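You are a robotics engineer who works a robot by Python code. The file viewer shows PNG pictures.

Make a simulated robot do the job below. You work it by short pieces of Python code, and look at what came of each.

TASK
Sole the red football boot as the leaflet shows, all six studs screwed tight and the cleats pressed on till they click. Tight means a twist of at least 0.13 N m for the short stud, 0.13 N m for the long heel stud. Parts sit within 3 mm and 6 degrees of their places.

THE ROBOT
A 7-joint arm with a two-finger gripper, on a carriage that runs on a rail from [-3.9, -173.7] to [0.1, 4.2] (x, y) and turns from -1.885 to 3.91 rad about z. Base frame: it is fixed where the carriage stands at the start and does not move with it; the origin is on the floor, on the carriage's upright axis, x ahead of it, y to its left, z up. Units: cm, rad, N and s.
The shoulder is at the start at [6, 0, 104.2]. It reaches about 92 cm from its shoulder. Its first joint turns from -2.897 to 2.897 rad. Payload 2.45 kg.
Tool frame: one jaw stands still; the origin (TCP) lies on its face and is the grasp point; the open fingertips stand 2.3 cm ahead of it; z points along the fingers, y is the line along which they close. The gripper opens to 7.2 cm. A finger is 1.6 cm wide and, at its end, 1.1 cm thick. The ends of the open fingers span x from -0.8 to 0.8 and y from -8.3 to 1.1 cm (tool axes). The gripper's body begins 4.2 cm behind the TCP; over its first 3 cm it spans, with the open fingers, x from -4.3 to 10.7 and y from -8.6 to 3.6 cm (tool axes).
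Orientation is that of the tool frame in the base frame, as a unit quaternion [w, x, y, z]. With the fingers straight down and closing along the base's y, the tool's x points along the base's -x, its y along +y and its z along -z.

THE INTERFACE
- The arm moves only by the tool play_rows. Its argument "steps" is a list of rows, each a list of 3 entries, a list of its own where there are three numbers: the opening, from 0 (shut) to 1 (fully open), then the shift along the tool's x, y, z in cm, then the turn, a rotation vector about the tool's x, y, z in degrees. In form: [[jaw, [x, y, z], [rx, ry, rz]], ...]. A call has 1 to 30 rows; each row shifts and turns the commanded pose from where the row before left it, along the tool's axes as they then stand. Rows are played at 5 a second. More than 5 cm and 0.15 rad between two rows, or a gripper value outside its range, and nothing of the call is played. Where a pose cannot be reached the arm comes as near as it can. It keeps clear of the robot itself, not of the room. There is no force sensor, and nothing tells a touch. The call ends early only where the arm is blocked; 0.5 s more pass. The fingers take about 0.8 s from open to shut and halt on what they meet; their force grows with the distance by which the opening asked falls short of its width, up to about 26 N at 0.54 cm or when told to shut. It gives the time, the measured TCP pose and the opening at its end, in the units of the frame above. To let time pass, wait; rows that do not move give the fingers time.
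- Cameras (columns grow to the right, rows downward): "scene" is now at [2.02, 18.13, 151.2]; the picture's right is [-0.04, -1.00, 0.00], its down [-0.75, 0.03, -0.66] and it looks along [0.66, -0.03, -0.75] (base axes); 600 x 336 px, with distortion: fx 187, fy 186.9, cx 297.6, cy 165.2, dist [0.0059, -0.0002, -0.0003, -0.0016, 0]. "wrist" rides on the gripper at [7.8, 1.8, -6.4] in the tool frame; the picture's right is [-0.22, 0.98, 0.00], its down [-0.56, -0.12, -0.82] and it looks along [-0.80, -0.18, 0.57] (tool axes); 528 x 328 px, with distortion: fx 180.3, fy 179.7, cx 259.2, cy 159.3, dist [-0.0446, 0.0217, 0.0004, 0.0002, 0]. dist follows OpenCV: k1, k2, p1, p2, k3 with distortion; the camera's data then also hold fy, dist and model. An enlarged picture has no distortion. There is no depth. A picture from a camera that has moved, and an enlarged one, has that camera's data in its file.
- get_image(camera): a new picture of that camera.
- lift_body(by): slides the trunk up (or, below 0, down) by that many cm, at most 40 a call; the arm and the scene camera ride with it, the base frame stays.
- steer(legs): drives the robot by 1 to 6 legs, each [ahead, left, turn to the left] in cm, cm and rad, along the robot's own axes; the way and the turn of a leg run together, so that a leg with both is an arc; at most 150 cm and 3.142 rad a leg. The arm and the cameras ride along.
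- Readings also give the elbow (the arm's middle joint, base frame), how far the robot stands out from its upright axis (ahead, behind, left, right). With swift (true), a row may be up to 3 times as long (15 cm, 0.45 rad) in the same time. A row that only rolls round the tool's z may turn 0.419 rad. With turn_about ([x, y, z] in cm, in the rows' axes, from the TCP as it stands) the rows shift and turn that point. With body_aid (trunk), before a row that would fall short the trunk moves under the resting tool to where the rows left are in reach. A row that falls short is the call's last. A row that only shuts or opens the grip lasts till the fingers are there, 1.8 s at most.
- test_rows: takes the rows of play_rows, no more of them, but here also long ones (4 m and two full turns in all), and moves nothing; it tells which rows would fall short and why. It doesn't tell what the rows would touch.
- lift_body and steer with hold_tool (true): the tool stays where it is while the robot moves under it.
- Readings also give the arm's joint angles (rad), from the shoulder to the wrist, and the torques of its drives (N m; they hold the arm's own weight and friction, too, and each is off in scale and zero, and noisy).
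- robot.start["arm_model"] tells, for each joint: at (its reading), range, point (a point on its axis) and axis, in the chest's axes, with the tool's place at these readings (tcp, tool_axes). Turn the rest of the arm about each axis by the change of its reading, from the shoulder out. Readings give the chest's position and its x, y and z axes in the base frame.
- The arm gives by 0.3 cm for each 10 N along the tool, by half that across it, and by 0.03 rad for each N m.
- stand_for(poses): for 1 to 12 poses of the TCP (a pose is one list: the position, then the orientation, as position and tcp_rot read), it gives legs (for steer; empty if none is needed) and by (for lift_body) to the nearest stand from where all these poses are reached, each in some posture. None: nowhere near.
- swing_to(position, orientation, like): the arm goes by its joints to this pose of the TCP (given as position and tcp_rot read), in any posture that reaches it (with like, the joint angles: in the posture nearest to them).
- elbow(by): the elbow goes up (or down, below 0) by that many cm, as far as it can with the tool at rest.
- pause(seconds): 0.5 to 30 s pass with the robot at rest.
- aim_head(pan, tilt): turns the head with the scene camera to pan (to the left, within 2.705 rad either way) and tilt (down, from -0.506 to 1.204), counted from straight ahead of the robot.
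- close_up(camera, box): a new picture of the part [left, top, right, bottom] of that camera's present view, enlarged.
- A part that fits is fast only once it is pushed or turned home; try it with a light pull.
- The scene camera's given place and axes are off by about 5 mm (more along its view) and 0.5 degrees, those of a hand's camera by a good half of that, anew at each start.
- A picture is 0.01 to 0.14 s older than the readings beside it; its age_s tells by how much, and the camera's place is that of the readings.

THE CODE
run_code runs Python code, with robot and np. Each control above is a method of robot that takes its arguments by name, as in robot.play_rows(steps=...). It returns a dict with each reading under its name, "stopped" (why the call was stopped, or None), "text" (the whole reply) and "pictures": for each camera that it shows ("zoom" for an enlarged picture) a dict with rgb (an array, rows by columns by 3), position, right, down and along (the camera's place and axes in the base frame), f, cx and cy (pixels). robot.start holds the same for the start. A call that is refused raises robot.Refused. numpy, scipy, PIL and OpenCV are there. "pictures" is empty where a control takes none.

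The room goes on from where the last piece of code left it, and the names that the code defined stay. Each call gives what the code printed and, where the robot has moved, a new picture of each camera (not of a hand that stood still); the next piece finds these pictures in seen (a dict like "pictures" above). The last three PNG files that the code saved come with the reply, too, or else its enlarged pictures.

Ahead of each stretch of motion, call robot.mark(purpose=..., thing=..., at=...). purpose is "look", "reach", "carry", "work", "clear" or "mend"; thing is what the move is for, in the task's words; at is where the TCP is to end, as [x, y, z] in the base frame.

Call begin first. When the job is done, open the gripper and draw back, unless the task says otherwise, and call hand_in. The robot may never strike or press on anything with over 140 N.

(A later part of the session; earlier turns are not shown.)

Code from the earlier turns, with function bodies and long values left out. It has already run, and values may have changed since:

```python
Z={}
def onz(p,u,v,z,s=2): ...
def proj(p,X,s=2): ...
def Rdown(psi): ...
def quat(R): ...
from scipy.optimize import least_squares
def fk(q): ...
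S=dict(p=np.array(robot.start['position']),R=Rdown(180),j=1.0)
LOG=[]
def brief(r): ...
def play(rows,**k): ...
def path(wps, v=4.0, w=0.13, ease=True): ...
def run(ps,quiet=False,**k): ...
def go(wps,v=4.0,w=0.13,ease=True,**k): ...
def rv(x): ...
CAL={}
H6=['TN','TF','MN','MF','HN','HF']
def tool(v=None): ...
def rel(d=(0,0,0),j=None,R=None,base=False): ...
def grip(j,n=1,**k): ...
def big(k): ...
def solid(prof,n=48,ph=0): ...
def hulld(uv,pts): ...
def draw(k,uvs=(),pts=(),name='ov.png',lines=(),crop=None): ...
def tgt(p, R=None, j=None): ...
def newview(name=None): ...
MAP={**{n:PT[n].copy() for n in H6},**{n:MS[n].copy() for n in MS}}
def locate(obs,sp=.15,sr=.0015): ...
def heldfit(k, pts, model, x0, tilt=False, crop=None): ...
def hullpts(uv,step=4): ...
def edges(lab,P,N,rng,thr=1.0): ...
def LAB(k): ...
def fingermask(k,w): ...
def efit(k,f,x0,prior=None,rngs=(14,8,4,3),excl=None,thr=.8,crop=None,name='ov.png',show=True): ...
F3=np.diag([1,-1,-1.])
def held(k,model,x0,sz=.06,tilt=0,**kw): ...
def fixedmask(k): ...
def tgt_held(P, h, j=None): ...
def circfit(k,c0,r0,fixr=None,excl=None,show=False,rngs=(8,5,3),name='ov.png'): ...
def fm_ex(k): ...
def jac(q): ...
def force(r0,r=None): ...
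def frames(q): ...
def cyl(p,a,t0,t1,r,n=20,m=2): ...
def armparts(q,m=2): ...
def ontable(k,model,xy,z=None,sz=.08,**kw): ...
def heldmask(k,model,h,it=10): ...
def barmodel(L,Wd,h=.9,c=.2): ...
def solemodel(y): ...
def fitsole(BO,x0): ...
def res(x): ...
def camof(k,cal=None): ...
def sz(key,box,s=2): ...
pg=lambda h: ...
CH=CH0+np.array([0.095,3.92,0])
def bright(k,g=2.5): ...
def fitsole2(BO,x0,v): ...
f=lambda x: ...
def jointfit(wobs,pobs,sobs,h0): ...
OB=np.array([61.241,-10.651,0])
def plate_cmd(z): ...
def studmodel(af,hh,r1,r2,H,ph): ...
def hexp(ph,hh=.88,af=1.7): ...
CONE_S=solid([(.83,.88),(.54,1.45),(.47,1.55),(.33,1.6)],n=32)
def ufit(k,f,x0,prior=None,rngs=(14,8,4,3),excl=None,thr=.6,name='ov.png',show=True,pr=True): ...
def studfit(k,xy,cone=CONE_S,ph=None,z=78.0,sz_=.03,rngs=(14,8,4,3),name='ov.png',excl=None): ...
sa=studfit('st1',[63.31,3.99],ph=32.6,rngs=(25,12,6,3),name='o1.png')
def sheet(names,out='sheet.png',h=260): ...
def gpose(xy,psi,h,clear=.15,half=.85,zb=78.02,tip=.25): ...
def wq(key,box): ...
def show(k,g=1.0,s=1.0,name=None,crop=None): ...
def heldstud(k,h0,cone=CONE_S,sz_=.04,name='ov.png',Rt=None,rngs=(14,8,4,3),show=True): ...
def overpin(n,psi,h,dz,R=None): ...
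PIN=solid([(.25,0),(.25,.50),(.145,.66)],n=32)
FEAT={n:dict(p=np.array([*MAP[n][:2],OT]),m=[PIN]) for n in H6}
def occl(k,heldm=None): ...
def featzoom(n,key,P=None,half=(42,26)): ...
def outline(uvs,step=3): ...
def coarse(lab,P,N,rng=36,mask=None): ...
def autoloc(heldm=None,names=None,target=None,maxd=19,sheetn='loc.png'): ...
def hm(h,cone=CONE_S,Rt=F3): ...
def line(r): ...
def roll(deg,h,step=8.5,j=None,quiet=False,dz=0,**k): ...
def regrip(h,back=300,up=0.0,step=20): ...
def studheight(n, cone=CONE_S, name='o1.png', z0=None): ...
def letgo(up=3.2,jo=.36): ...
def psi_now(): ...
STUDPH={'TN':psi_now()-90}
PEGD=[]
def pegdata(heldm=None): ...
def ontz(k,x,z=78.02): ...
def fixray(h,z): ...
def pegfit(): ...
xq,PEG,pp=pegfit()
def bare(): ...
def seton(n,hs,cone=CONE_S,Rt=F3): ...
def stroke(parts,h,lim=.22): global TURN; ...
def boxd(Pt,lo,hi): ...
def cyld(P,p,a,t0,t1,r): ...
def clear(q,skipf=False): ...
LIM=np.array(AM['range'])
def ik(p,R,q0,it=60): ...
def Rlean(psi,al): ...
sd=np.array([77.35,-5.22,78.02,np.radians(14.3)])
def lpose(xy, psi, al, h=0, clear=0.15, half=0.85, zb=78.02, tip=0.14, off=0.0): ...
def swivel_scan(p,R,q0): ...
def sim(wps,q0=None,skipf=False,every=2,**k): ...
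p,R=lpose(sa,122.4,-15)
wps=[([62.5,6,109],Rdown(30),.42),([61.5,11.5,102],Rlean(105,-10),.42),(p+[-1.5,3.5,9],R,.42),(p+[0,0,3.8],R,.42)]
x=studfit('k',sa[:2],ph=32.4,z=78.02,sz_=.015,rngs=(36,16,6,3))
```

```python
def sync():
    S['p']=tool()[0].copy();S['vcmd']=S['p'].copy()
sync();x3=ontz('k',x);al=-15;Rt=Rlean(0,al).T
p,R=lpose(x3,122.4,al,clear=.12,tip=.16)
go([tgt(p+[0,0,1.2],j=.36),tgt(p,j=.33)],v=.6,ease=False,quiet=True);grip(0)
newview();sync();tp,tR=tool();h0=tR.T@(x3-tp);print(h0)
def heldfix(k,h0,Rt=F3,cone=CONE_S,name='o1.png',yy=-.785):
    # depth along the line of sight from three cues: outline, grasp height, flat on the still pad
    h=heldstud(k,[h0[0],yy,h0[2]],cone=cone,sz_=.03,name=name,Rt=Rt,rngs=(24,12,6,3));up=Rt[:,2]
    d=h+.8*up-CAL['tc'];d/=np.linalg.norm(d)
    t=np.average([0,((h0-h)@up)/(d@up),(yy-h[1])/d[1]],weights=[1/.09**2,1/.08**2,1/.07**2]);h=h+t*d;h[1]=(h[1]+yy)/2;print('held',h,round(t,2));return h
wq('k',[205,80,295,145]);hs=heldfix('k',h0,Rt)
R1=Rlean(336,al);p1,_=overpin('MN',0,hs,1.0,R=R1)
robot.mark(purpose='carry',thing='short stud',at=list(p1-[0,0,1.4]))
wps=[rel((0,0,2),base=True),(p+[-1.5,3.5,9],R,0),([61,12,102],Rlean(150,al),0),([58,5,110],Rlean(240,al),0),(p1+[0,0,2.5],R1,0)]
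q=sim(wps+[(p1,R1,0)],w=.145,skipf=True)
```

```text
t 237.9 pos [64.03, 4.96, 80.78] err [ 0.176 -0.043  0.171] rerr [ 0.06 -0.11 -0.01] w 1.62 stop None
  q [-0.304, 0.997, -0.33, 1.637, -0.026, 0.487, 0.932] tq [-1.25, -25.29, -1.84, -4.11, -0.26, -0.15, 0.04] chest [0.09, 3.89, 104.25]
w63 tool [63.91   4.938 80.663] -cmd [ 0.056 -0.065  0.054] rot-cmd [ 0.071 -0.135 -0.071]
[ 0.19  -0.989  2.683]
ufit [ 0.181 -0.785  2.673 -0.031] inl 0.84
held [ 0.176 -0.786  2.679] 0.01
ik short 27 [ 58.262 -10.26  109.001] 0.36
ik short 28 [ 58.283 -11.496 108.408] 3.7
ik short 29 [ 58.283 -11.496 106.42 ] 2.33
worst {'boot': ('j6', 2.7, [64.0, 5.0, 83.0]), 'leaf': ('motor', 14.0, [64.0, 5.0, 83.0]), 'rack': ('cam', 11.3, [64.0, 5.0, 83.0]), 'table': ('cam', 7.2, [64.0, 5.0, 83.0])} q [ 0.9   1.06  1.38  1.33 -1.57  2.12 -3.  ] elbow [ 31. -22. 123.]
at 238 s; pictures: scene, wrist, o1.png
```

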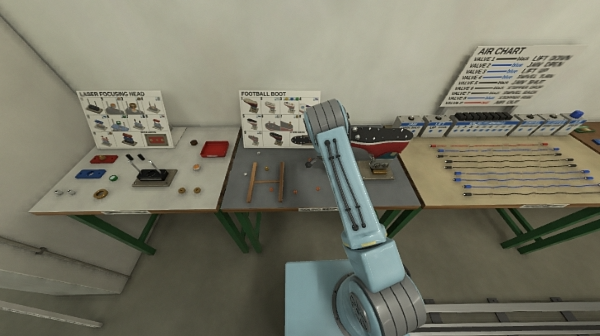

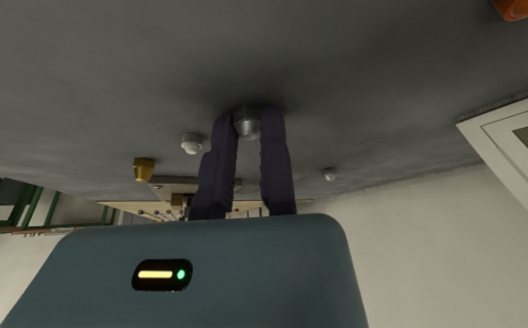

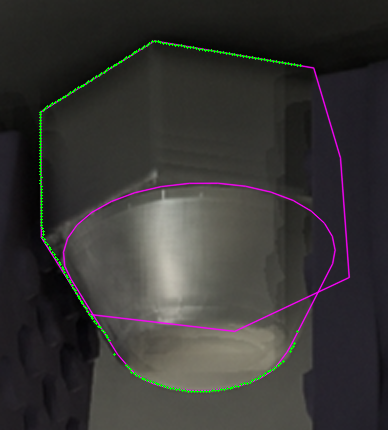

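```python
R1=Rlean(150,al);p1,_=overpin('MN',0,hs,1.0,R=R1)
robot.mark(purpose='carry',thing='short stud',at=list(p1-[0,0,1.4]))
wps=[rel((0,0,2),base=True),(p+[-1.5,3.5,9],R,0),([61,11,103],Rlean(135,al),0),([58.5,3,109.5],Rlean(145,al),0),(p1+[0,0,2.2],R1,0)]
q=sim(wps+[(p1,R1,0)],w=.145,skipf=True)
go(wps,quiet=True);go([(p1,R1,0)],v=.6,ease=False)
newview();autoloc(hm(hs,Rt=Rt),names=bare(),target='MN');tp,tR=tool();print(tp+tR@hs-MAP['MN']);sync()
wq('k',[205,80,295,145]);h2=heldfix('k',hs,Rt)
```

```text
worst {'boot': ('j6', 2.7, [64.0, 5.0, 83.0]), 'leaf': ('motor', 13.9, [64.0, 5.0, 83.0]), 'rack': ('cam', 11.3, [64.0, 5.0, 83.0]), 'table': ('cam', 7.1, [64.0, 5.0, 83.0])} q [ 0.03  0.45 -0.27  1.75 -0.14  0.83 -0.01] elbow [ 27.   2. 139.]
t 242.2 pos [57.97, -9.5, 106.26] err [-0.094  0.123 -0.16 ] rerr [-0.216 -0.296 -0.069] w 1.62 stop None
  q [0.019, 0.443, -0.283, 1.759, -0.136, 0.813, 0.002] tq [-1.61, -18.56, -0.22, -6.41, -0.23, -0.42, 0.07] chest [0.08, 3.89, 104.25]
w64 tool [ 57.911  -9.559 106.252] -cmd [-0.153  0.064 -0.168] rot-cmd [-0.258 -0.229 -0.155]
autoloc [ 0.041 -0.024  0.003] {'MN': [0.06, -0.04], 'MF': [0.07, -0.04], 't': [-0.02, -0.0], 'fN': [-0.02, 0.0], 'fF': [-0.05, -0.01]}
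[-0.104  0.033  0.838]
ufit [ 0.203 -0.773  2.648 -0.03 ] inl 0.79
held [ 0.177 -0.783  2.675] 0.04
at 242 s; pictures: scene, wrist, loc.png, o1.png
```

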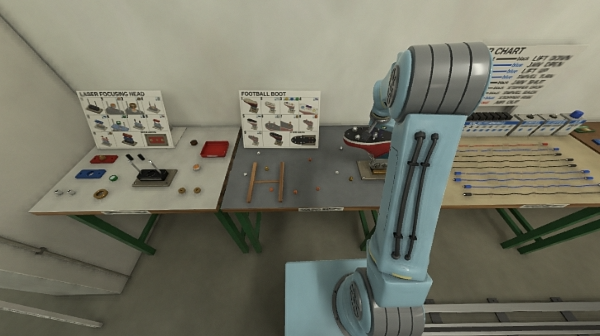

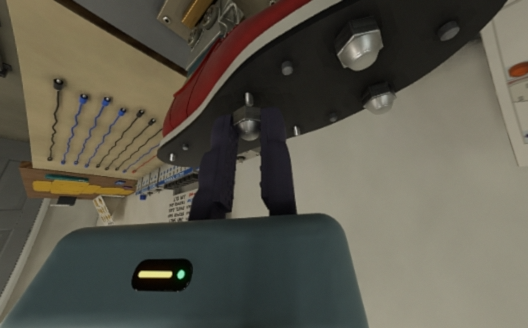

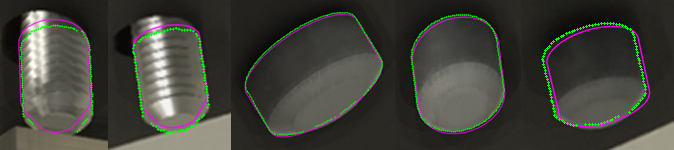

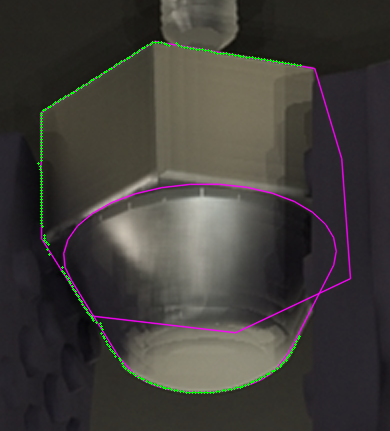

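```python
def autoloc(heldm=None,names=None,target=None,maxd=19,sheetn='loc.png'):
    v=S['view'];CAL['v'][v]=np.zeros(6);use=[]
    for n in names or FEAT:
        if np.linalg.norm(FEAT[n]['p']-camof(dict(view=v,f=1,cx=0,cy=0))['position'])>maxd: continue
        k='L'+n;small=FEAT[n]['m'][0] is PIN or FEAT[n]['m'][0] is PEG
        if featzoom(n,k,P=FEAT[n]['p']+[0,0,.4 if small else .8],half=(42,26) if small else (64,40)) is None: continue
        m=occl(k,heldm);uvs=[proj(camof(k),M+FEAT[n]['p']) for M in FEAT[n]['m']];P,N=outline(uvs);H,Wd=m.shape
        base=proj(camof(k),solid([(.25,0)],n=64)+FEAT[n]['p']) if FEAT[n]['m'][0] is PIN else None
        def vis(P,d=0,m=m,base=base):
            ok=(P[:,0]>4)&(P[:,0]<Wd-5)&(P[:,1]>4)&(P[:,1]<H-5)&~m[np.round(P[:,1]).astype(int).clip(0,H-1),np.round(P[:,0]).astype(int).clip(0,Wd-1)]
            return ok if base is None else ok&(np.linalg.norm(P[:,None]-d-base[None],axis=-1).min(1)>5)
        ok=vis(P)
        if ok.mean()<.45: continue
        lab=LAB(k);d=coarse(lab,P[ok],N[ok],mask=m,rng=30);use.append(dict(n=n,k=k,lab=lab,vis=vis,d=d))
    U=lambda u:[proj(camof(u['k']),M+FEAT[u['n']]['p']) for M in FEAT[u['n']]['m']]
    for u in use:
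        uvs=U(u);d=u['d'].astype(float)
        for rng in(6,3):
            P,N=outline([a+d for a in uvs]);ok=u['vis'](P,d);E=edges(u['lab'],P[ok],N[ok],rng,.3)
            if len(E)<12: break
            d=least_squares(lambda d:np.min([hulld(a+d,E) for a in uvs],0),d,loss='cauchy',f_scale=1.5).x
        u['E']=E;u['q']=(abs(np.min([hulld(a+d,E) for a in uvs],0))<2).sum()/max(ok.sum(),1) if len(E) else 0
        u['X']=FEAT[u['n']]['p']+[0,0,.3];u['uv']=proj(camof(u['k']),u['X'])+d
    use=[u for u in use if u['q']>.45]
    def res(x):
        CAL['v'][v]=x;return np.concatenate([(proj(camof(u['k']),u['X'])-u['uv'])/(2 if u['n']==target else 3) for u in use]+[x/[.12,.12,.1,.0015,.0015,.0015]])
    s=least_squares(res,np.zeros(6),loss='cauchy',f_scale=1.5);res(s.x)
    out={u['n']:onz(camof(u['k']),*u['uv'],u['X'][2])-[0,0,.3] for u in use}
    print('autoloc',s.x[:3],{n:(out[n]-FEAT[n]['p'])[:2].round(2).tolist() for n in out})
    ns=[]
    for u in use:
        uv=np.concatenate(U(u));lo=np.maximum(uv.min(0)-25,0).astype(int);hi=(uv.max(0)+25).astype(int);draw(u['k'],U(u),u['E'],name='_%s.png'%u['n'],crop=(lo[0],lo[1],hi[0],hi[1]));ns.append('_%s.png'%u['n'])
    if ns: sheet(ns,sheetn,h=120)
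    return out
autoloc(hm(hs,Rt=Rt),names=list(FEAT),target='MN',sheetn='loc0.png');tp,tR=tool();print(tp+tR@hs-MAP['MN'])
go([tgt_held(MAP['MN']+[0,0,.5],hs),tgt_held(MAP['MN']+[0,0,.17],hs)],v=.3,ease=False)
newview();autoloc(hm(hs,Rt=Rt),names=list(FEAT));tp,tR=tool();print(tp+tR@hs-MAP['MN'])
```

```text
autoloc [ 0.045 -0.017  0.016] {'TN': [0.01, -0.05], 'TF': [-0.0, -0.04], 'MN': [0.13, -0.1], 'MF': [0.11, -0.05], 't': [-0.02, 0.0], 'fN': [-0.01, 0.0], 'fF': [-0.03, -0.01]}
[-0.101  0.037  0.852]
t 243.0 pos [58.3, -9.48, 105.5] err [ 0.247  0.14  -0.073] rerr [-0.253 -0.051 -0.201] w 1.62 stop None
  q [0.021, 0.456, -0.279, 1.759, -0.129, 0.799, 0.005] tq [-1.15, -19.28, -0.18, -6.3, -0.2, -0.41, 0.07] chest [0.09, 3.89, 104.25]
w65 tool [ 58.25   -9.526 105.591] -cmd [0.196 0.094 0.017] rot-cmd [-0.239 -0.116 -0.146]
autoloc [-0.025 -0.041  0.031] {'TN': [0.02, -0.04], 'TF': [-0.02, -0.03], 'MF': [0.08, -0.03], 't': [-0.01, 0.0], 'fN': [0.01, 0.01], 'fF': [-0.04, 0.0]}
[0.164 0.047 0.205]
at 243 s; pictures: scene, wrist, loc0.png, loc.png
```

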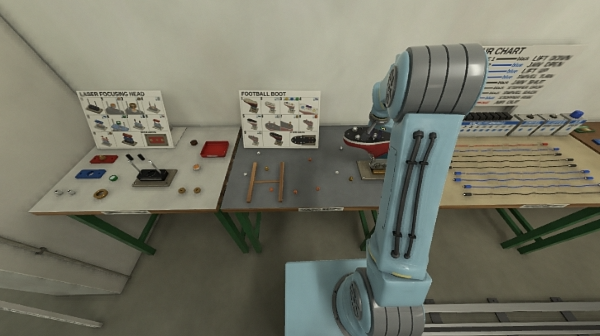

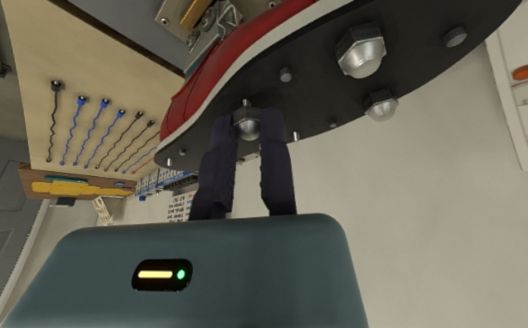

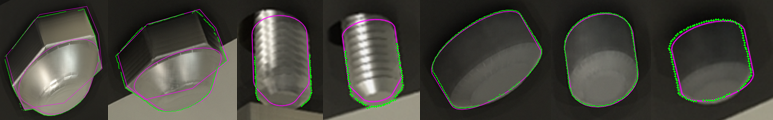

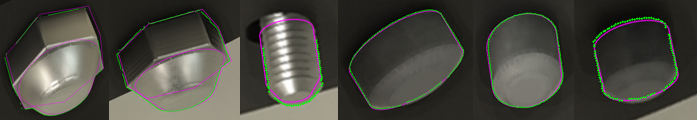

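```python
def addviews(heldm=None,pins=True):
    for n in FEAT:
        isp=FEAT[n]['m'][0] is PIN
        if not(isp or FEAT[n]['m'][0] is PEG): continue
        k='P%s%s'%(n,S['view'])
        if np.linalg.norm(FEAT[n]['p']-camof(dict(view=S['view'],f=1,cx=0,cy=0))['position'])<24 and featzoom(n,k) is not None: PEGD.append((n,k,occl(k,heldm)))
addviews(hm(hs,Rt=Rt))
ks=[k for n,k,m in PEGD if Z[k]['view']=='w65' and n in H6];print(ks)
for k in ks: show(k,1.3,.5,name='_'+k+'.png')
sheet(['_'+k+'.png' for k in ks],h=300)
```

```text
['PMNw65', 'PMFw65', 'PHNw65']
at 243 s; pictures: sheet.png
```

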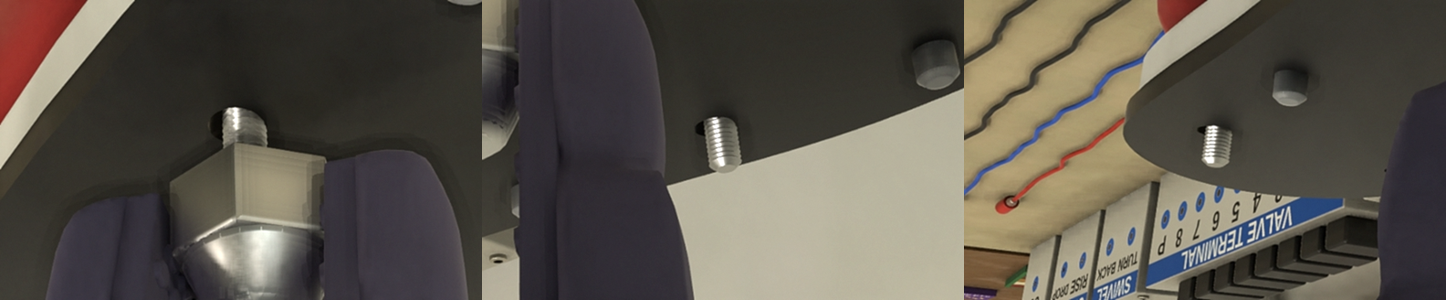

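```python
def bigfit(free,x0=None):
    v0={v:CAL['v'][v].copy() for v in {Z[k]['view'] for n,k,m in PEGD}}
    def place(n,x): return np.array([*(rv([0,0,x[2]])@(MAP['o'+n]-OB)+OB)[:2]+x[:2],x[8]])
    shape=lambda x:solid([(x[3],0),(x[4],x[5]),(x[6],x[7])],n=32)
    PINF=solid([(.25,-.3),(.25,.50),(.145,.66)],n=32)
    def geo(n,x): return PINF+[*MAP[n][:2],102.13] if n in H6 else shape(x)+place(n,x)
    x=np.concatenate([xq,[102.1]]+[v0[v] for v in free]);labs=[LAB(k) for n,k,m in PEGD]
    def setv(x):
        for i,v in enumerate(free): CAL['v'][v]=x[9+6*i:15+6*i]
    for rng in(14,8,4,3):
        setv(x);Es=[]
        for (n,k,m),lab in zip(PEGD,labs):
            P,N=hullpts(proj(camof(k),geo(n,x)),3);H,Wd=m.shape
            ok=(P[:,0]>4)&(P[:,0]<Wd-5)&(P[:,1]>4)&(P[:,1]<H-5);P,N=P[ok],N[ok];ok=~m[P[:,1].astype(int),P[:,0].astype(int)]
            if n in H6: ok&=hulld(proj(camof(k),solid([(.26,-.35),(.26,.08)])+[*MAP[n][:2],102.13]),P)>0
            Es.append(edges(lab,P[ok],N[ok],rng,.3) if ok.sum()>10 else np.zeros((0,2)))
        def f(x):
            setv(x);return np.concatenate([hulld(proj(camof(k),geo(n,x)),E)*(.6 if n in H6 else .35) for (n,k,m),E in zip(PEGD,Es) if len(E)]+[x[9+6*i:15+6*i]/[.12,.12,.1,.0015,.0015,.0015] for i in range(len(free))])
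        x=least_squares(f,x,loss='soft_l1',f_scale=.7,x_scale=.01).x
    f(x);print(x,[(k,len(E),np.median(abs(hulld(proj(camof(k),geo(n,x)),E))).round(1)) for (n,k,m),E in zip(PEGD,Es) if len(E)])
    return x,shape(x),{n:place(n,x) for n in ['t','fN','fF','wN','wF','hN','hF']}
xb_,PEGn,ppn=bigfit(['w65']);print(ppn);tp,tR=tool();print(tp+tR@hs-MAP['MN'])
```

```text
[ -0.053   0.034   0.003   0.281   0.281   0.4     0.184   0.498 102.073  -0.073  -0.022  -0.006  -0.001  -0.003  -0.003] [('Ptw53', 103, np.float64(1.1)), ('PfNw53', 102, np.float64(0.3)), ('Ptw56', 21, np.float64(1.1)), ('PfNw56', 104, np.float64(0.7)), ('PfFw56', 151, np.float64(0.1)), ('PwNw56', 92, np.float64(1.1)), ('PMFw65', 61, np.float64(0.4)), ('PHNw65', 55, np.float64(0.7)), ('Ptw65', 254, np.float64(0.1)), ('PfNw65', 177, np.float64(0.5)), ('PfFw65', 107, np.float64(1.0)), ('PwFw65', 20, np.float64(1.1)), ('PhNw65', 84, np.float64(0.6))]
{'t': array([ 61.408,  -0.907, 102.073]), 'fN': array([ 57.828,  -7.309, 102.073]), 'fF': array([ 64.659,  -7.482, 102.073]), 'wN': array([ 58.374, -14.125, 102.073]), 'wF': array([ 63.769, -14.262, 102.073]), 'hN': array([ 58.599, -20.35 , 102.073]), 'hF': array([ 63.229, -20.468, 102.073])}
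[0.12  0.062 0.17 ]
at 243 s; pictures: none, as the robot has not moved
```

```python
OT=102.08;PINo,PEGo=PIN,PEG;PIN=solid([(.25,0),(.25,.55),(.145,.71)],n=32);PEG=PEGn
for n in FEAT:
    FEAT[n]['p'][2]=OT
    if FEAT[n]['m'][0] is PINo: FEAT[n]['m']=[PIN]
    elif FEAT[n]['m'][0] is PEGo: FEAT[n]=dict(p=np.array([*ppn[n][:2],OT]),m=[PEG])
def seton(n,hs,cone=CONE_S,Rt=F3,depth=.55,adj=(0,0)):
    r0=S['r'];a=np.array([*adj,0])
    go([tgt_held(MAP[n]+a+[0,0,.0],hs),tgt_held(MAP[n]+a+[0,0,-depth],hs)],v=.17,ease=False,quiet=True);F=force(r0);line(S['r'])
    newview();autoloc(hm(hs,cone,Rt),names=list(FEAT));tp,tR=tool();d=tp+tR@hs-MAP[n];print('F',F,'stud-pin',d);return d,F
d,F=seton('MN',hs,Rt=Rt,adj=(.04,.01))
```

```text
t 244.2 err [0.29 0.11 0.19] z 105.04 lag [ 0.2 -0.2  0.1] w 1.63 q7 0.009 tq [-1.12, -20.26, -0.76, -7.13, -0.25, -0.64, -0.05]
w66 tool [ 58.097  -9.624 104.969] -cmd [0.123 0.048 0.115] rot-cmd [-0.276 -0.051 -0.213]
autoloc [ 0.008  0.008 -0.033] {'TN': [0.01, -0.04], 'TF': [-0.01, -0.02], 'MF': [-0.0, 0.01], 't': [-0.01, 0.0], 'fN': [0.01, -0.0], 'fF': [-0.03, -0.0]}
F [-0.647  0.789 -1.843] stud-pin [ 0.04  -0.005 -0.48 ]
at 244 s; pictures: scene, wrist, loc.png
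```

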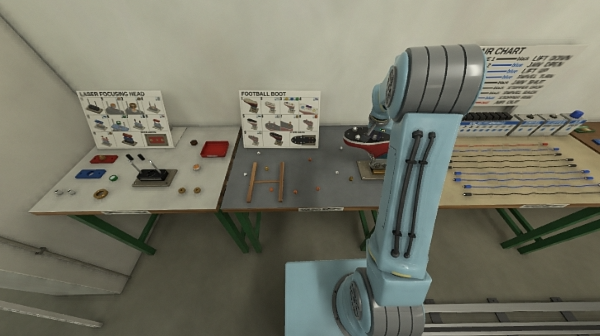

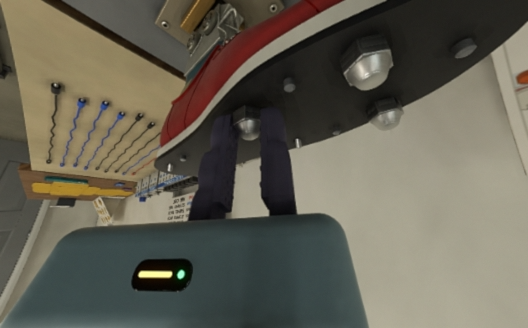

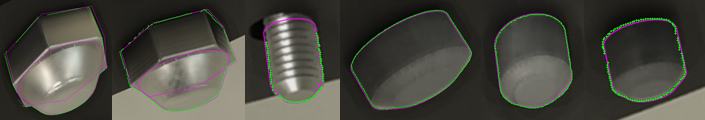

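```python
def spin(deg,h,dz=0,step=8.4):
    c=S['p']+S['R']@h;n=int(np.ceil(abs(deg)/step));ps=[]
    for i in range(1,n+1):
        R=rv([0,0,-np.radians(deg*i/n)])@S['R'];ps.append((c-[0,0,dz*i/n]-R@h,R,S['j']))
    r=run(ps,quiet=True);line(r);return r
HU=np.array([.03,-.785,2.62])
def upright(h,psi0,al,back,up=.12):
    # open round the seated stud, wind back and lose the lean, grip again
    c=S['p']+S['R']@h+[0,0,up];jo=.37;d=np.array([0,-.47,0]);n=int(np.ceil(back/15));ps=[(S['p'],S['R'],jo),(c-S['R']@(h+d),S['R'],jo)]
    for i in range(1,n+1):
        u=min(1,i/n*1.6);R=Rlean(psi0+back*i/n,al*(1-u));ps.append((c-R@((1-u)*h+u*HU+d),R,jo))
    ps+=[ps[-1],(c-R@HU,R,jo),(c-R@HU,R,0)];r=run(ps,quiet=True,swift=True);line(r);return r
robot.mark(purpose='work',thing='short stud',at=list(S['p']))
r0=S['r'];go([rel((0,0,-.16),base=True)],ease=False,quiet=True);print(force(r0))
spin(58,hs,dz=.01);TURN=58
upright(hs,92,al,240);hs=HU.copy()
newview();autoloc(hm(hs),names=list(set(FEAT)-{'MN'}));h2=studheight('MN',z0=OT+.22)
```

```text
[-0.063 -0.262  4.903]
t 246.4 err [0.12 0.04 0.26] z 104.94 lag [ 0.1 -0.1 -0.3] w 1.6 q7 0.867 tq [-0.83, -19.27, -2.69, -5.3, -0.34, -0.26, 0.05]
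t 251.1 err [0.02 0.   0.17] z 104.96 lag [-0.1  0.3 -0.2] w 1.67 q7 -3.002 tq [-0.36, -20.59, 3.16, -6.68, -0.14, -0.01, 0.06]
w67 tool [ 57.683 -11.278 104.963] -cmd [0.044 0.015 0.173] rot-cmd [-0.161 -0.198  0.197]
autoloc [-0.048  0.091 -0.087] {'MF': [-0.01, 0.06], 'TN': [0.04, 0.02], 'TF': [-0.0, 0.03], 'fF': [-0.02, -0.02], 't': [0.0, -0.01], 'wN': [0.0, -0.01]}
ufit [102.297  -0.007   0.016   0.001] inl 0.68
gap 0.217 in tool [ 0.132 -0.781  2.579]
at 251 s; pictures: scene, wrist, loc.png, o1.png
```

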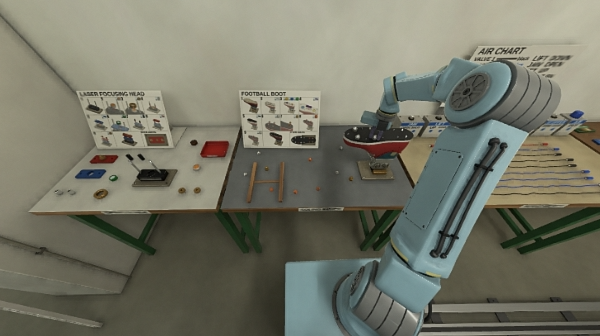

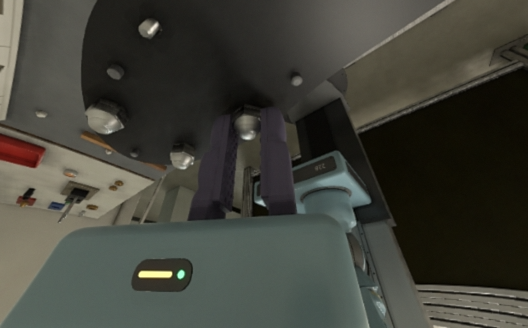

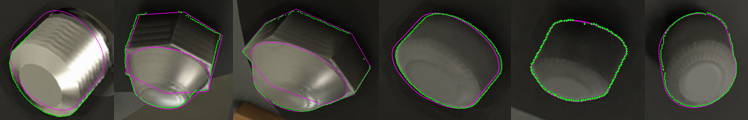

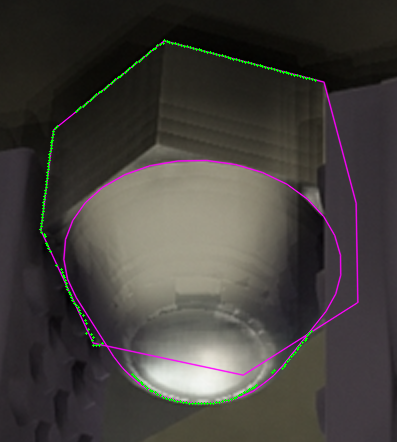

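```python
hs=np.array([.1,-.785,2.6])
def finish(h,lim=.335):
    global TURN
    parts=[];left=1058-TURN
    while left>1: a=min(left,255);parts.append(a);left-=a
    if stroke(parts,h,lim): return
    for a in (25.5,17,8.5,8.5,8.5,8.5):
        if stroke([a],h,lim): return
    print('not tight yet',TURN)
go([rel((0,0,.08))],ease=False,quiet=True)
t=stroke([255,115],hs)
if not t: regrip(hs,back=360,up=.05);t=stroke([255,105],hs)
if not t: regrip(hs,back=360,up=0);finish(hs)
print(TURN,psi_now());newview();wq('k',[200,70,300,150]);show('k',1.5,.4)
```

```text
t 257.8 err [0.03 0.06 0.33] z 104.98 lag [-0.1  0.2  0.2] w 1.61 q7 0.906 tq [-1.93, -21.08, -1.19, -6.83, 0.2, 0.07, 0.11]
t 261.1 err [ 0.07 -0.02  0.29] z 104.92 lag [-0.  -0.1  0.1] w 1.61 q7 2.498 tq [-1.26, -22.6, -5.42, -6.06, 0.31, -0.16, 0.02]
t 266.4 err [ 0.09 -0.03  0.25] z 104.93 lag [ 0.1  0.2 -0.2] w 1.61 q7 -2.838 tq [-2.1, -20.67, 4.18, -6.46, 0.26, -0.21, 0.1]
t 272.9 err [0.07 0.03 0.23] z 104.85 lag [-0.2  0.1  0.1] w 1.61 q7 1.056 tq [-0.36, -22.65, -2.91, -7.2, -0.3, -0.3, 0.11]
t 275.9 err [-0.01  0.08  0.27] z 104.87 lag [-0.  -0.1  0.1] w 1.61 q7 2.508 tq [-1.76, -22.12, -5.36, -6.91, 0.29, 0.2, 0.1]
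t 281.0 err [ 0.15 -0.03  0.52] z 105.12 lag [ 0.   0.  -0.2] w 1.63 q7 -2.841 tq [-0.32, -20.56, 2.55, -6.26, -0.44, 0.2, 0.12]
t 287.5 err [0.27 0.21 0.49] z 105.03 lag [-0.1  0.2  0.3] w 1.59 q7 1.065 tq [-0.7, -19.2, -2.43, -4.9, -0.41, -0.36, 0.1]
t 288.3 err [0.29 0.18 0.56] z 105.1 lag [-0.2  0.3 -0.1] w 1.59 q7 1.274 tq [-0.64, -19.77, -3.04, -4.81, -0.36, -0.02, 0.1]
t 289.2 err [0.13 0.1  0.35] z 104.88 lag [-0.   0.6 -0.2] w 1.59 q7 1.63 tq [0.0, -19.21, -3.97, -3.65, -0.66, 0.16, 0.16]
t 289.9 err [ 0.16 -0.01  0.56] z 105.09 lag [ 0.1  0.7 -0.5] w 1.63 q7 1.862 tq [-1.26, -19.06, -3.52, -4.49, 0.0, 0.23, 0.37]
stop at 1100.5
1100.5 9.499999999999966
w68 tool [ 58.28  -11.454 105.055] -cmd [ 0.153 -0.017  0.526] rot-cmd [ 0.184 -0.434  0.474]
at 290 s; pictures: scene, wrist, k.png
```

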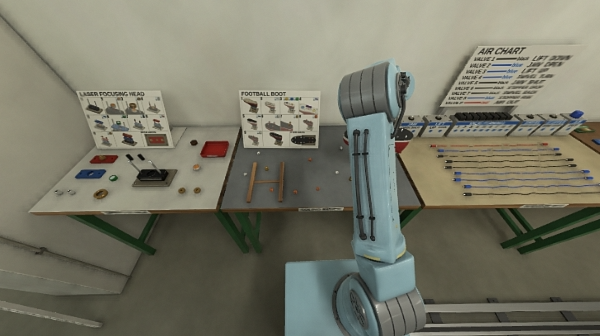

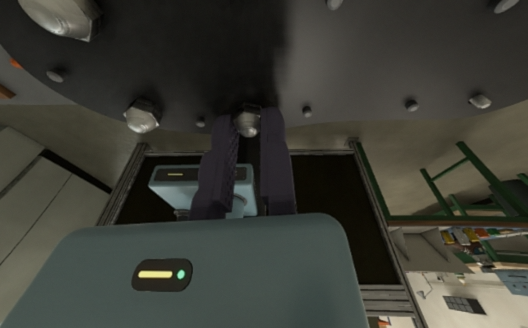

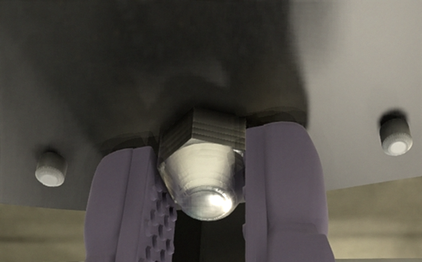

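```python
def done(n,cone=CONE_S):
    STUDPH[n]=psi_now()-90+2;FEAT[n]=dict(p=np.array([*MAP[n][:2],OT]),m=[hexp(np.radians(STUDPH[n])),cone])
done('MN')
robot.mark(purpose='clear',thing='short stud',at=list(S['p']+[0,0,4]))
go(letgo(4),v=1.8,quiet=True);newview();sync()
al=32;p,R=lpose(sd,284.3,al)
wps=[([60,3,112],Rlean(110,8),.42),([64,9,108],Rlean(220,20),.42),([72,7,98],R,.42),(p+[-1,1,7],R,.42),(p,R,.42)]
q=sim(wps,w=.145,skipf=True)
qg,e=ik(p,R,[-0.25,1.32,-0.58,0.97,-0.25,0.94,-1.95]);print(qg,clear(qg,True))
pre=np.array([70,7,100.]);qp=qg.copy()
for t in np.linspace(0,1,12): qp,e=ik(p+(pre-p)*t,R,qp)
print(qp,frames(qp)[3][0],clear(qp));print(S['r']['joint angles'])
q0=np.array(S['r']['joint angles'])
for t in np.linspace(0,1,9): qq=q0+(qp-q0)*t;print((fk(qq)[0]+CH).round(0),clear(qq)['boot'],clear(qq)['leaf'])
show('k',1,.2)
```

```text
w69 tool [ 58.397 -11.646 108.793] -cmd [0.212 0.137 0.264] rot-cmd [ 0.149  0.07  -0.025]
worst {'boot': ('fb', 0.0, [76.0, -4.0, 81.0]), 'leaf': ('hous', 3.6, [76.0, -4.0, 81.0]), 'rack': ('j6', 23.0, [76.0, -4.0, 81.0]), 'table': ('motor', 3.8, [76.0, -4.0, 81.0])} q [ 0.04  1.27  0.13  0.97 -1.16  1.11 -1.59] elbow [ 46.   3. 113.]
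[-0.246  1.327 -0.572  0.973 -0.246  0.935 -1.953] {'boot': ('fb', 3.7), 'leaf': ('hous', 3.6), 'rack': ('j6', 22.7), 'table': ('motor', 3.8)}
[-0.532  0.934 -0.663  1.251 -0.36   1.166 -1.999] [ 36.872  19.344 125.895] {'boot': ('hous', 7.6), 'leaf': ('fing', 13.9), 'rack': ('motor', 25.7), 'table': ('motor', 23.3)}
[-0.223, 0.658, -0.848, 1.487, 0.091, 1.457, 1.862]
[ 58. -12. 109.] ('fing', 2.3) ('cam', 32.0)
[ 60. -10. 108.] ('fing', 1.0) ('cam', 27.8)
[ 61.  -8. 107.] ('fing', 0.0) ('cam', 26.8)
[ 63.  -6. 105.] ('fing', 0.7) ('fing', 28.2)
[ 65.  -4. 104.] ('fing', 0.0) ('motor', 24.6)
[ 66.  -1. 103.] ('fing', 0.0) ('motor', 21.9)
[ 67.   1. 102.] ('fing', 2.6) ('motor', 20.3)
[ 69.   4. 101.] ('cam', 4.6) ('hous', 15.9)
[ 70.   7. 100.] ('hous', 7.6) ('fing', 13.9)
at 292 s; pictures: scene, wrist, k.png
```

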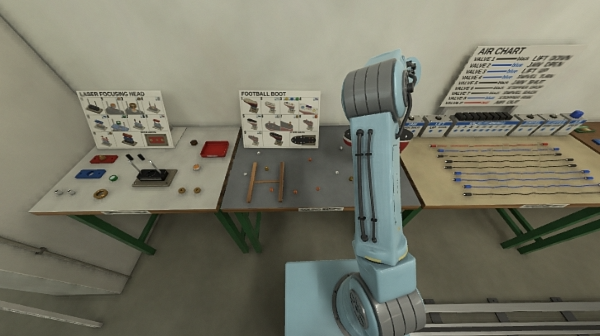

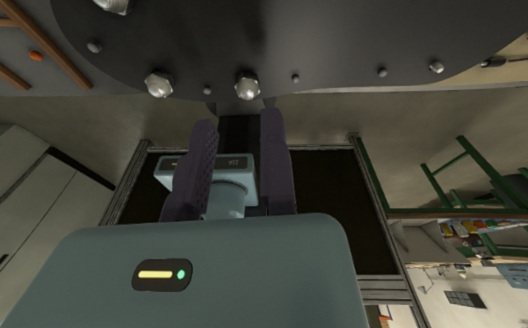

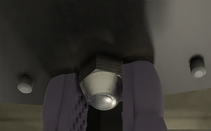

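```python
robot.mark(purpose='reach',thing='short stud',at=list(p))
go([([60,1,111],Rdown(30),.42),([62.5,11,110],Rlean(55,5),.42)],w=.145)
pre=np.array([70,9,101.]);qp=qg.copy()
for t in np.linspace(0,1,12): qp,e=ik(p+(pre-p)*t,R,qp)
q0=np.array(S['r']['joint angles']);print(qp)
w_=[(clear(q0+(qp-q0)*t)['boot'][1],clear(q0+(qp-q0)*t)['leaf'][1]) for t in np.linspace(0,1,15)];print(np.min(w_,0))
def swing(p,R,like):
    r=robot.swing_to(position=[float(a) for a in p],orientation=quat(R),like=[float(a) for a in like]);LOG.append(r);S.update(r=r,p=np.array(p,float),R=R);brief(r);return r
if np.min(w_)>4:
    swing(pre,R,qp)
    wps=[(p+[-1.5,3.5,10],R,.42),(p+[0,0,3.8],R,.42)];q=sim(wps+[(p,R,.42)],skipf=True)
```

```text
t 294.0 pos [62.15, 10.78, 110.01] err [-0.35 -0.22  0.01] rerr [ 0.01  -0.288 -0.187] w 3.03 stop None
  q [-0.476, 0.6, -0.611, 1.429, 0.042, 1.396, 1.581] tq [-0.99, -21.36, -1.82, -6.35, 0.16, -0.05, 0.07] chest [0.07, 3.87, 104.24]
[-0.558  0.934 -0.668  1.217 -0.376  1.224 -2.003]
[ 5.  14.5]
t 300.0 pos [69.93, 9.03, 101.0] err [-0.07  0.03  0.  ] rerr [ 0.092 -0.221  0.217] w 3.03 stop None
  q [-0.539, 0.916, -0.621, 1.223, -0.422, 1.218, -1.972] tq [-1.23, -26.36, -3.14, -5.89, -0.52, -0.42, 0.17] chest [0.08, 3.87, 104.21]
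worst {'boot': ('fb', 3.5, [76.0, -4.0, 81.0]), 'leaf': ('hous', 3.6, [76.0, -4.0, 81.0]), 'rack': ('j6', 22.8, [76.0, -4.0, 81.0]), 'table': ('motor', 3.8, [76.0, -4.0, 81.0])} q [-0.23  1.32 -0.53  0.97 -0.3   0.94 -1.93] elbow [ 45.  11. 111.]
at 300 s; pictures: scene, wrist
```

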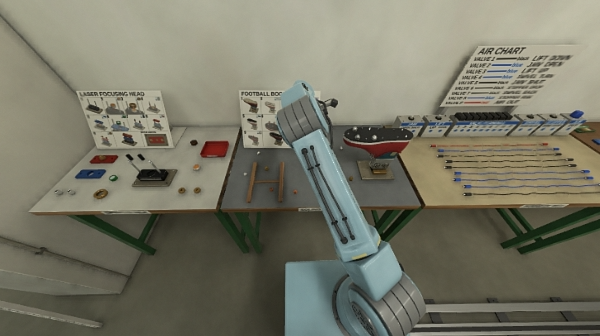

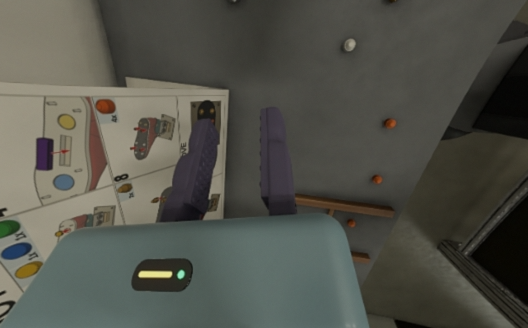

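```python
go(wps[:1],v=3);print(clear(S['r']['joint angles']));q=sim(wps[1:]+[(p,R,.42)],skipf=True)
if clear(q,True)['boot'][1]>2.5:
    go(wps[1:],v=2,quiet=True);go([(p+[0,0,2.2],R,0.42)],v=.7,ease=False);print(clear(S['r']['joint angles'],True))
    newview();sync();featzoom(None,'k',P=sd[:3]+[0,0,.8],half=(60,40));x=studfit('k',sd[:2],ph=14.3,z=78.02,sz_=.015,rngs=(40,18,6,3));print(ontz('k',x))
```

```text
t 301.8 pos [74.6, -0.73, 90.43] err [ 0.02   0.056 -0.104] rerr [-0.014  0.001  0.147] w 3.03 stop None
  q [-0.314, 1.119, -0.543, 1.103, -0.363, 1.031, -1.965] tq [-1.69, -29.15, -3.14, -5.62, -0.44, -0.41, 0.17] chest [0.09, 3.88, 104.21]
{'boot': ('cam', 6.0), 'leaf': ('hous', 5.4), 'rack': ('motor', 25.7), 'table': ('motor', 13.8)}
worst {'boot': ('fb', 3.4, [76.0, -4.0, 81.0]), 'leaf': ('hous', 3.6, [76.0, -4.0, 81.0]), 'rack': ('j6', 22.8, [76.0, -4.0, 81.0]), 'table': ('motor', 3.8, [76.0, -4.0, 81.0])} q [-0.23  1.31 -0.52  0.97 -0.32  0.94 -1.91] elbow [ 46.  11. 111.]
t 304.1 pos [76.07, -4.27, 82.78] err [-0.01   0.016  0.046] rerr [ 0.059  0.043 -0.027] w 3.03 stop None
  q [-0.234, 1.276, -0.532, 0.993, -0.314, 0.956, -1.946] tq [-1.5, -30.02, -3.22, -5.8, -0.47, -0.39, 0.17] chest [0.1, 3.89, 104.23]
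{'boot': ('fa', 4.1), 'leaf': ('hous', 4.0), 'rack': ('j6', 24.3), 'table': ('motor', 6.1)}
w70 tool [76.093 -4.322 82.815] -cmd [ 0.013 -0.037  0.08 ] rot-cmd [0.033 0.031 0.061]
stud [77.497 -5.324 78.088] flats 15.192375395644293 inl 0.96
[77.508 -5.311 78.02 ]
at 304 s; pictures: scene, wrist, ov.png
```

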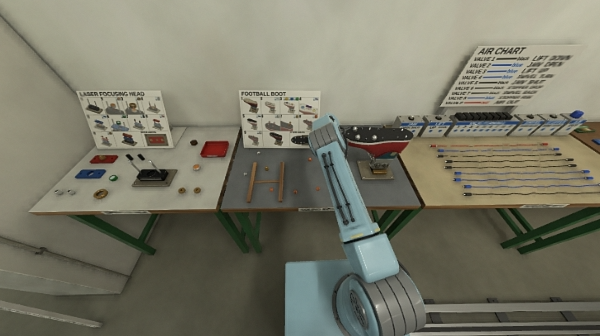

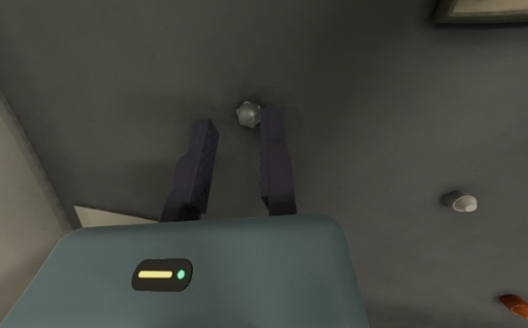

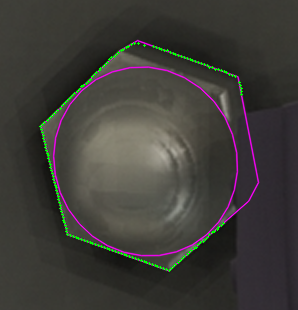

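```python
x3=ontz('k',x);Rt=Rlean(0,al).T
p,R=lpose(x3,285.1,al,clear=.12,tip=.12,off=.25)
go([tgt(p+[0,0,1.2],R=R,j=.36),tgt(p,R=R,j=.33)],v=.6,ease=False,quiet=True);grip(0)
newview();sync();tp,tR=tool();h0=tR.T@(x3-tp);print(h0)
wq('k',[205,80,295,145]);hs=heldfix('k',h0,Rt)
R1=Rlean(275,al);p1,_=overpin('MF',0,hs,1.0,R=R1)
wps=[rel((0,0,2),base=True),(p+[-1.5,3.5,10],R,0),([71,4,101],R,0),([67,-1,109.5],Rlean(280,al),0),(p1+[0,0,2.5],R1,0)]
q=sim(wps+[(p1,R1,0)],w=.145,skipf=True)
```

```text
t 306.4 pos [76.29, -4.49, 80.44] err [-0.029  0.138 -0.074] rerr [-0.042  0.043  0.097] w 1.61 stop None
  q [-0.222, 1.318, -0.522, 0.972, -0.311, 0.925, -1.932] tq [-1.09, -29.55, -3.23, -5.79, -0.47, -0.26, 0.16] chest [0.09, 3.89, 104.23]
w71 tool [76.293 -4.611 80.411] -cmd [-0.026  0.017 -0.103] rot-cmd [0.001 0.047 0.06 ]
[-0.424 -0.992  2.553]
ufit [-0.371 -0.779  2.53  -0.008] inl 0.87
held [-0.39  -0.785  2.55 ] 0.03
worst {'boot': ('motor', 3.2, [63.0, -10.0, 106.0]), 'leaf': ('hous', 4.0, [76.0, -5.0, 82.0]), 'rack': ('j6', 24.2, [76.0, -5.0, 82.0]), 'table': ('motor', 5.6, [76.0, -5.0, 82.0])} q [-0.34  0.72 -0.68  1.48 -0.42  1.07 -2.05] elbow [ 34.  11. 133.]
at 306 s; pictures: scene, wrist, o1.png
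```

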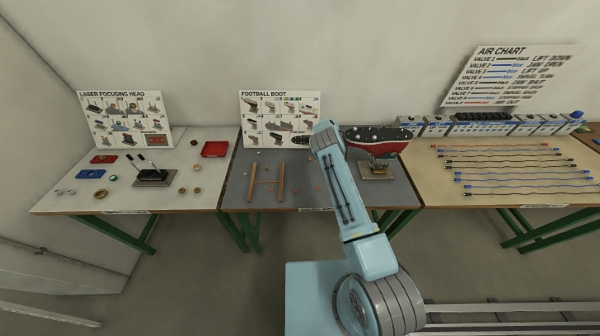

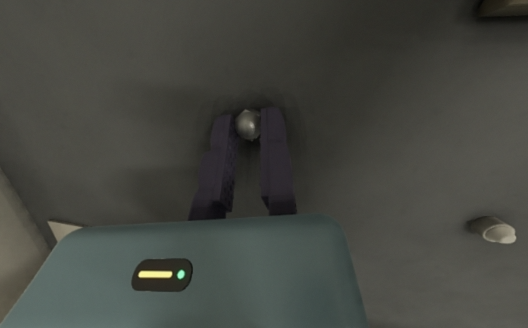

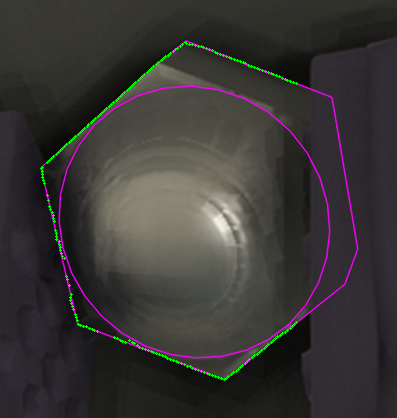

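```python
R1=Rlean(312,al);p1,_=overpin('MF',0,hs,0.9,R=R1)
wps=[rel((0,0,2),base=True),(p+[-1.5,3.5,10],R,0),([71,4,101],R,0),([67,-1,110],Rlean(295,al),0),(p1+[0,0,2.5],R1,0)]
q=sim(wps+[(p1,R1,0),(p1-[0,0,1.4],R1,0)],w=.145,skipf=True,every=1)
R2=Rlean(262,al);q2,e=ik(MAP['MF']-[0,0,.45]-R2@hs,R2,q);print(q2,e,clear(q2,True))
robot.mark(purpose='carry',thing='short stud',at=list(p1-[0,0,1.4]))
go(wps,v=3.5,quiet=True);go([(p1,R1,0)],v=.6,ease=False)
newview();autoloc(hm(hs,Rt=Rt),names=list(FEAT),target='MF');tp,tR=tool();print(tp+tR@hs-MAP['MF']);sync()
wq('k',[205,80,295,145]);h2=heldfix('k',hs,Rt)
```

```text
worst {'boot': ('motor', 1.7, [63.0, -10.0, 105.0]), 'leaf': ('hous', 4.0, [76.0, -5.0, 82.0]), 'rack': ('j6', 24.1, [76.0, -5.0, 82.0]), 'table': ('motor', 5.6, [76.0, -5.0, 82.0])} q [-0.18  0.56 -0.46  1.73 -0.36  0.53 -2.43] elbow [ 30.   7. 137.]
[-0.357  0.822 -0.771  1.385 -0.366  1.238 -1.977] 0.0002860141539464054 {'boot': ('motor', 1.8), 'leaf': ('hous', 24.5), 'rack': ('motor', 39.9), 'table': ('motor', 28.0)}
t 311.1 pos [63.2, -10.53, 106.1] err [ 0.106 -0.033  0.056] rerr [-0.055  0.116 -0.045] w 1.62 stop None
  q [-0.171, 0.538, -0.449, 1.709, -0.387, 0.583, -2.438] tq [-1.48, -20.87, -1.58, -6.62, -0.24, -0.54, 0.16] chest [0.04, 3.97, 103.99]
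w72 tool [ 63.125 -10.545 106.179] -cmd [ 0.031 -0.048  0.135] rot-cmd [-0.092  0.106 -0.072]
autoloc [ 0.039  0.101 -0.075] {'MN': [-0.03, 0.0], 'fN': [-0.0, 0.01], 'wN': [-0.01, -0.02], 'wF': [0.02, -0.01], 'hN': [0.12, 0.08]}
[0.065 0.046 0.958]
ufit [-0.376 -0.777  2.541 -0.008] inl 0.88
held [-0.391 -0.783  2.557] 0.02
at 311 s; pictures: scene, wrist, loc.png, o1.png
```

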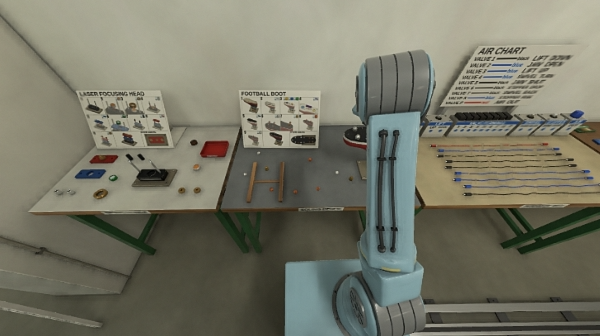

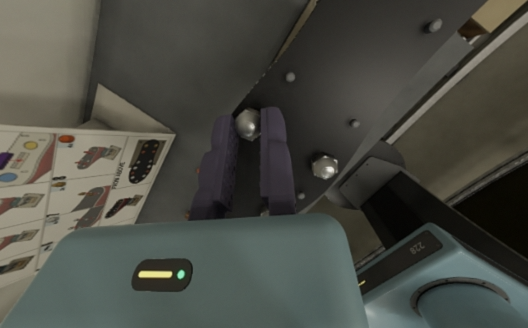

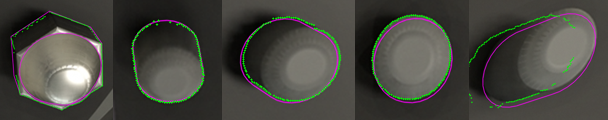

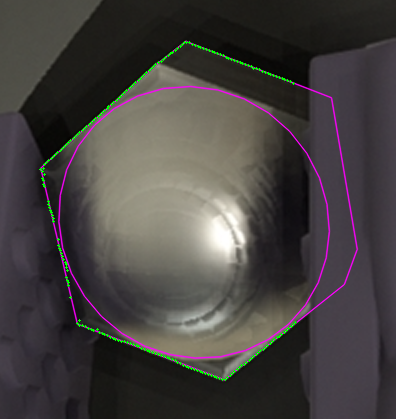

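```python
go([tgt_held(MAP['MF']+[0,0,.55],hs),tgt_held(MAP['MF']+[0,0,.17],hs)],v=.3,ease=False,quiet=True)
newview();autoloc(hm(hs,Rt=Rt),names=list(set(FEAT)-{'MF'}),sheetn='loc0.png');tp,tR=tool();d=tp+tR@hs-MAP['MF'];print(d)
if np.linalg.norm(d[:2])<.25: d,F=seton('MF',hs,Rt=Rt,depth=.6)
```

```text
w73 tool [ 63.088 -10.447 105.415] -cmd [-0.01   0.043  0.099] rot-cmd [-0.057  0.068 -0.099]
autoloc [-0.052  0.01  -0.081] {'fN': [-0.0, 0.01], 'wF': [0.0, -0.01], 'MN': [-0.01, 0.01], 'hN': [0.01, 0.0], 'wN': [-0.01, -0.01]}
[-0.061  0.053  0.188]
t 313.2 err [-0.12  0.03  0.17] z 104.7 lag [-0.1  0.1  0.1] w 1.62 q7 -2.435 tq [-1.02, -17.34, -1.26, -4.8, -0.24, -0.15, 0.15]
w74 tool [ 63.071 -10.548 104.741] -cmd [-0.088 -0.005  0.213] rot-cmd [-0.011  0.005 -0.039]
autoloc [ 0.003  0.077 -0.026] {'MN': [-0.01, 0.01], 'wN': [-0.01, -0.0], 'wF': [0.0, -0.0], 'hN': [0.01, 0.0]}
F [0.283 0.684 4.815] stud-pin [-0.02   0.022 -0.429]
at 313 s; pictures: scene, wrist, loc0.png, loc.png
```

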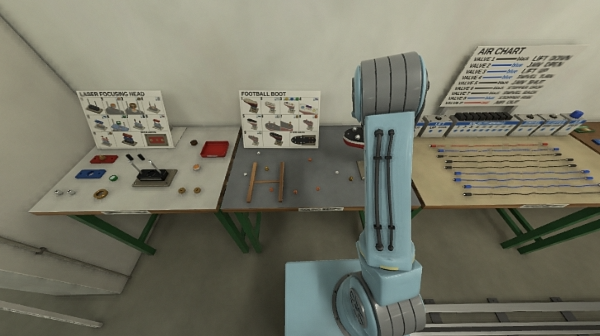

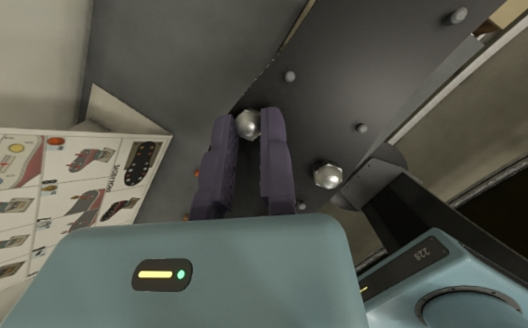

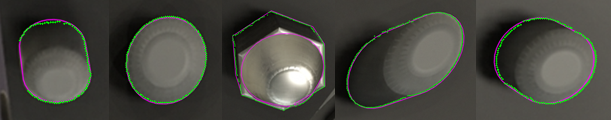

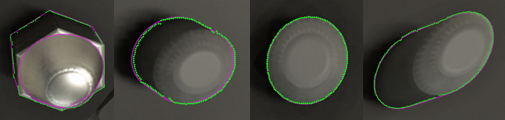

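```python
def upright(h,psi0,al,back,up=.12):
    c=S['p']+S['R']@h+[0,0,up];jo=.37;d=np.array([0,-.47,0]);n=int(np.ceil(max(back/15,abs(al)/4.5)));ps=[(S['p'],S['R'],jo),(c-S['R']@(h+d),S['R'],jo)]
    for i in range(1,n+1):
        u=min(1,i/n*(1.6 if back>150 else 1));R=Rlean(psi0+back*i/n,al*(1-u));ps.append((c-R@((1-u)*h+u*HU+d),R,jo))
    run(ps,quiet=True,swift=True);return closeon()
def closeon(d=.47):
    zt=OT+.24-.08*TURN/360+2.58;dz=np.clip(S['r']['position'][2]-zt,-.3,.3)*.8
    a=rel((0,-d,dz));r=run([a,(a[0],a[1],0)],quiet=True);line(r);return r
def regrip(h,back=360,step=20,up=0.05):
    d=.47;c=np.array([h[0],h[1]-d,0.]);jo=.37;n=int(np.ceil(back/step));Z0=[0,0,0]
    rows=[[jo,Z0,Z0],[jo,[0,d,-up],Z0]]+[[jo,Z0,[0,0,-back/n]]]*n
    r=play(rows,turn_about=[float(a) for a in c],swift=True)
    p=S['p']+S['R']@[0,d,-up];R=S['R']@rv([0,0,-np.radians(back)]);p=p+S['R']@c-R@c;S.update(p=p,R=R,j=jo)
    if r['stopped']: print('STOPPED',r['text'])
    return closeon()
robot.mark(purpose='work',thing='short stud',at=list(S['p']))
spin(50,hs,dz=.01,step=7);TURN=50
upright(hs,262,al,60);hs=HU.copy()
newview();autoloc(hm(hs),names=list(set(FEAT)-{'MF'}));h2=studheight('MF',z0=OT+.22);print(S['r']['joint angles'])
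```

```text
t 315.2 err [-0.01 -0.    0.26] z 104.78 lag [-0.   0.1  0.4] w 1.62 q7 -1.969 tq [-1.72, -20.19, -2.1, -5.25, 0.2, -0.56, 0.17]
t 318.8 err [ 0.13 -0.01 -0.04] z 104.89 lag [-0.  -0.1  0.1] w 1.64 q7 -2.991 tq [-0.99, -24.59, 1.79, -6.58, -0.14, -0.08, 0.14]
w75 tool [ 63.906 -11.43  104.884] -cmd [-0.012 -0.053 -0.043] rot-cmd [ 0.02   0.083 -0.075]
autoloc [-0.042  0.096  0.013] {'wF': [0.0, -0.0], 'MN': [-0.01, 0.02], 'TN': [-0.01, 0.0], 'hN': [0.01, 0.0], 'wN': [-0.02, -0.0]}
ufit [102.355   0.001   0.004  -0.017] inl 0.78
gap 0.275 in tool [ 0.02  -0.784  2.541]
[0.41, 0.702, 0.264, 1.312, -0.571, 1.361, -2.991]
at 319 s; pictures: scene, wrist, loc.png, o1.png
```

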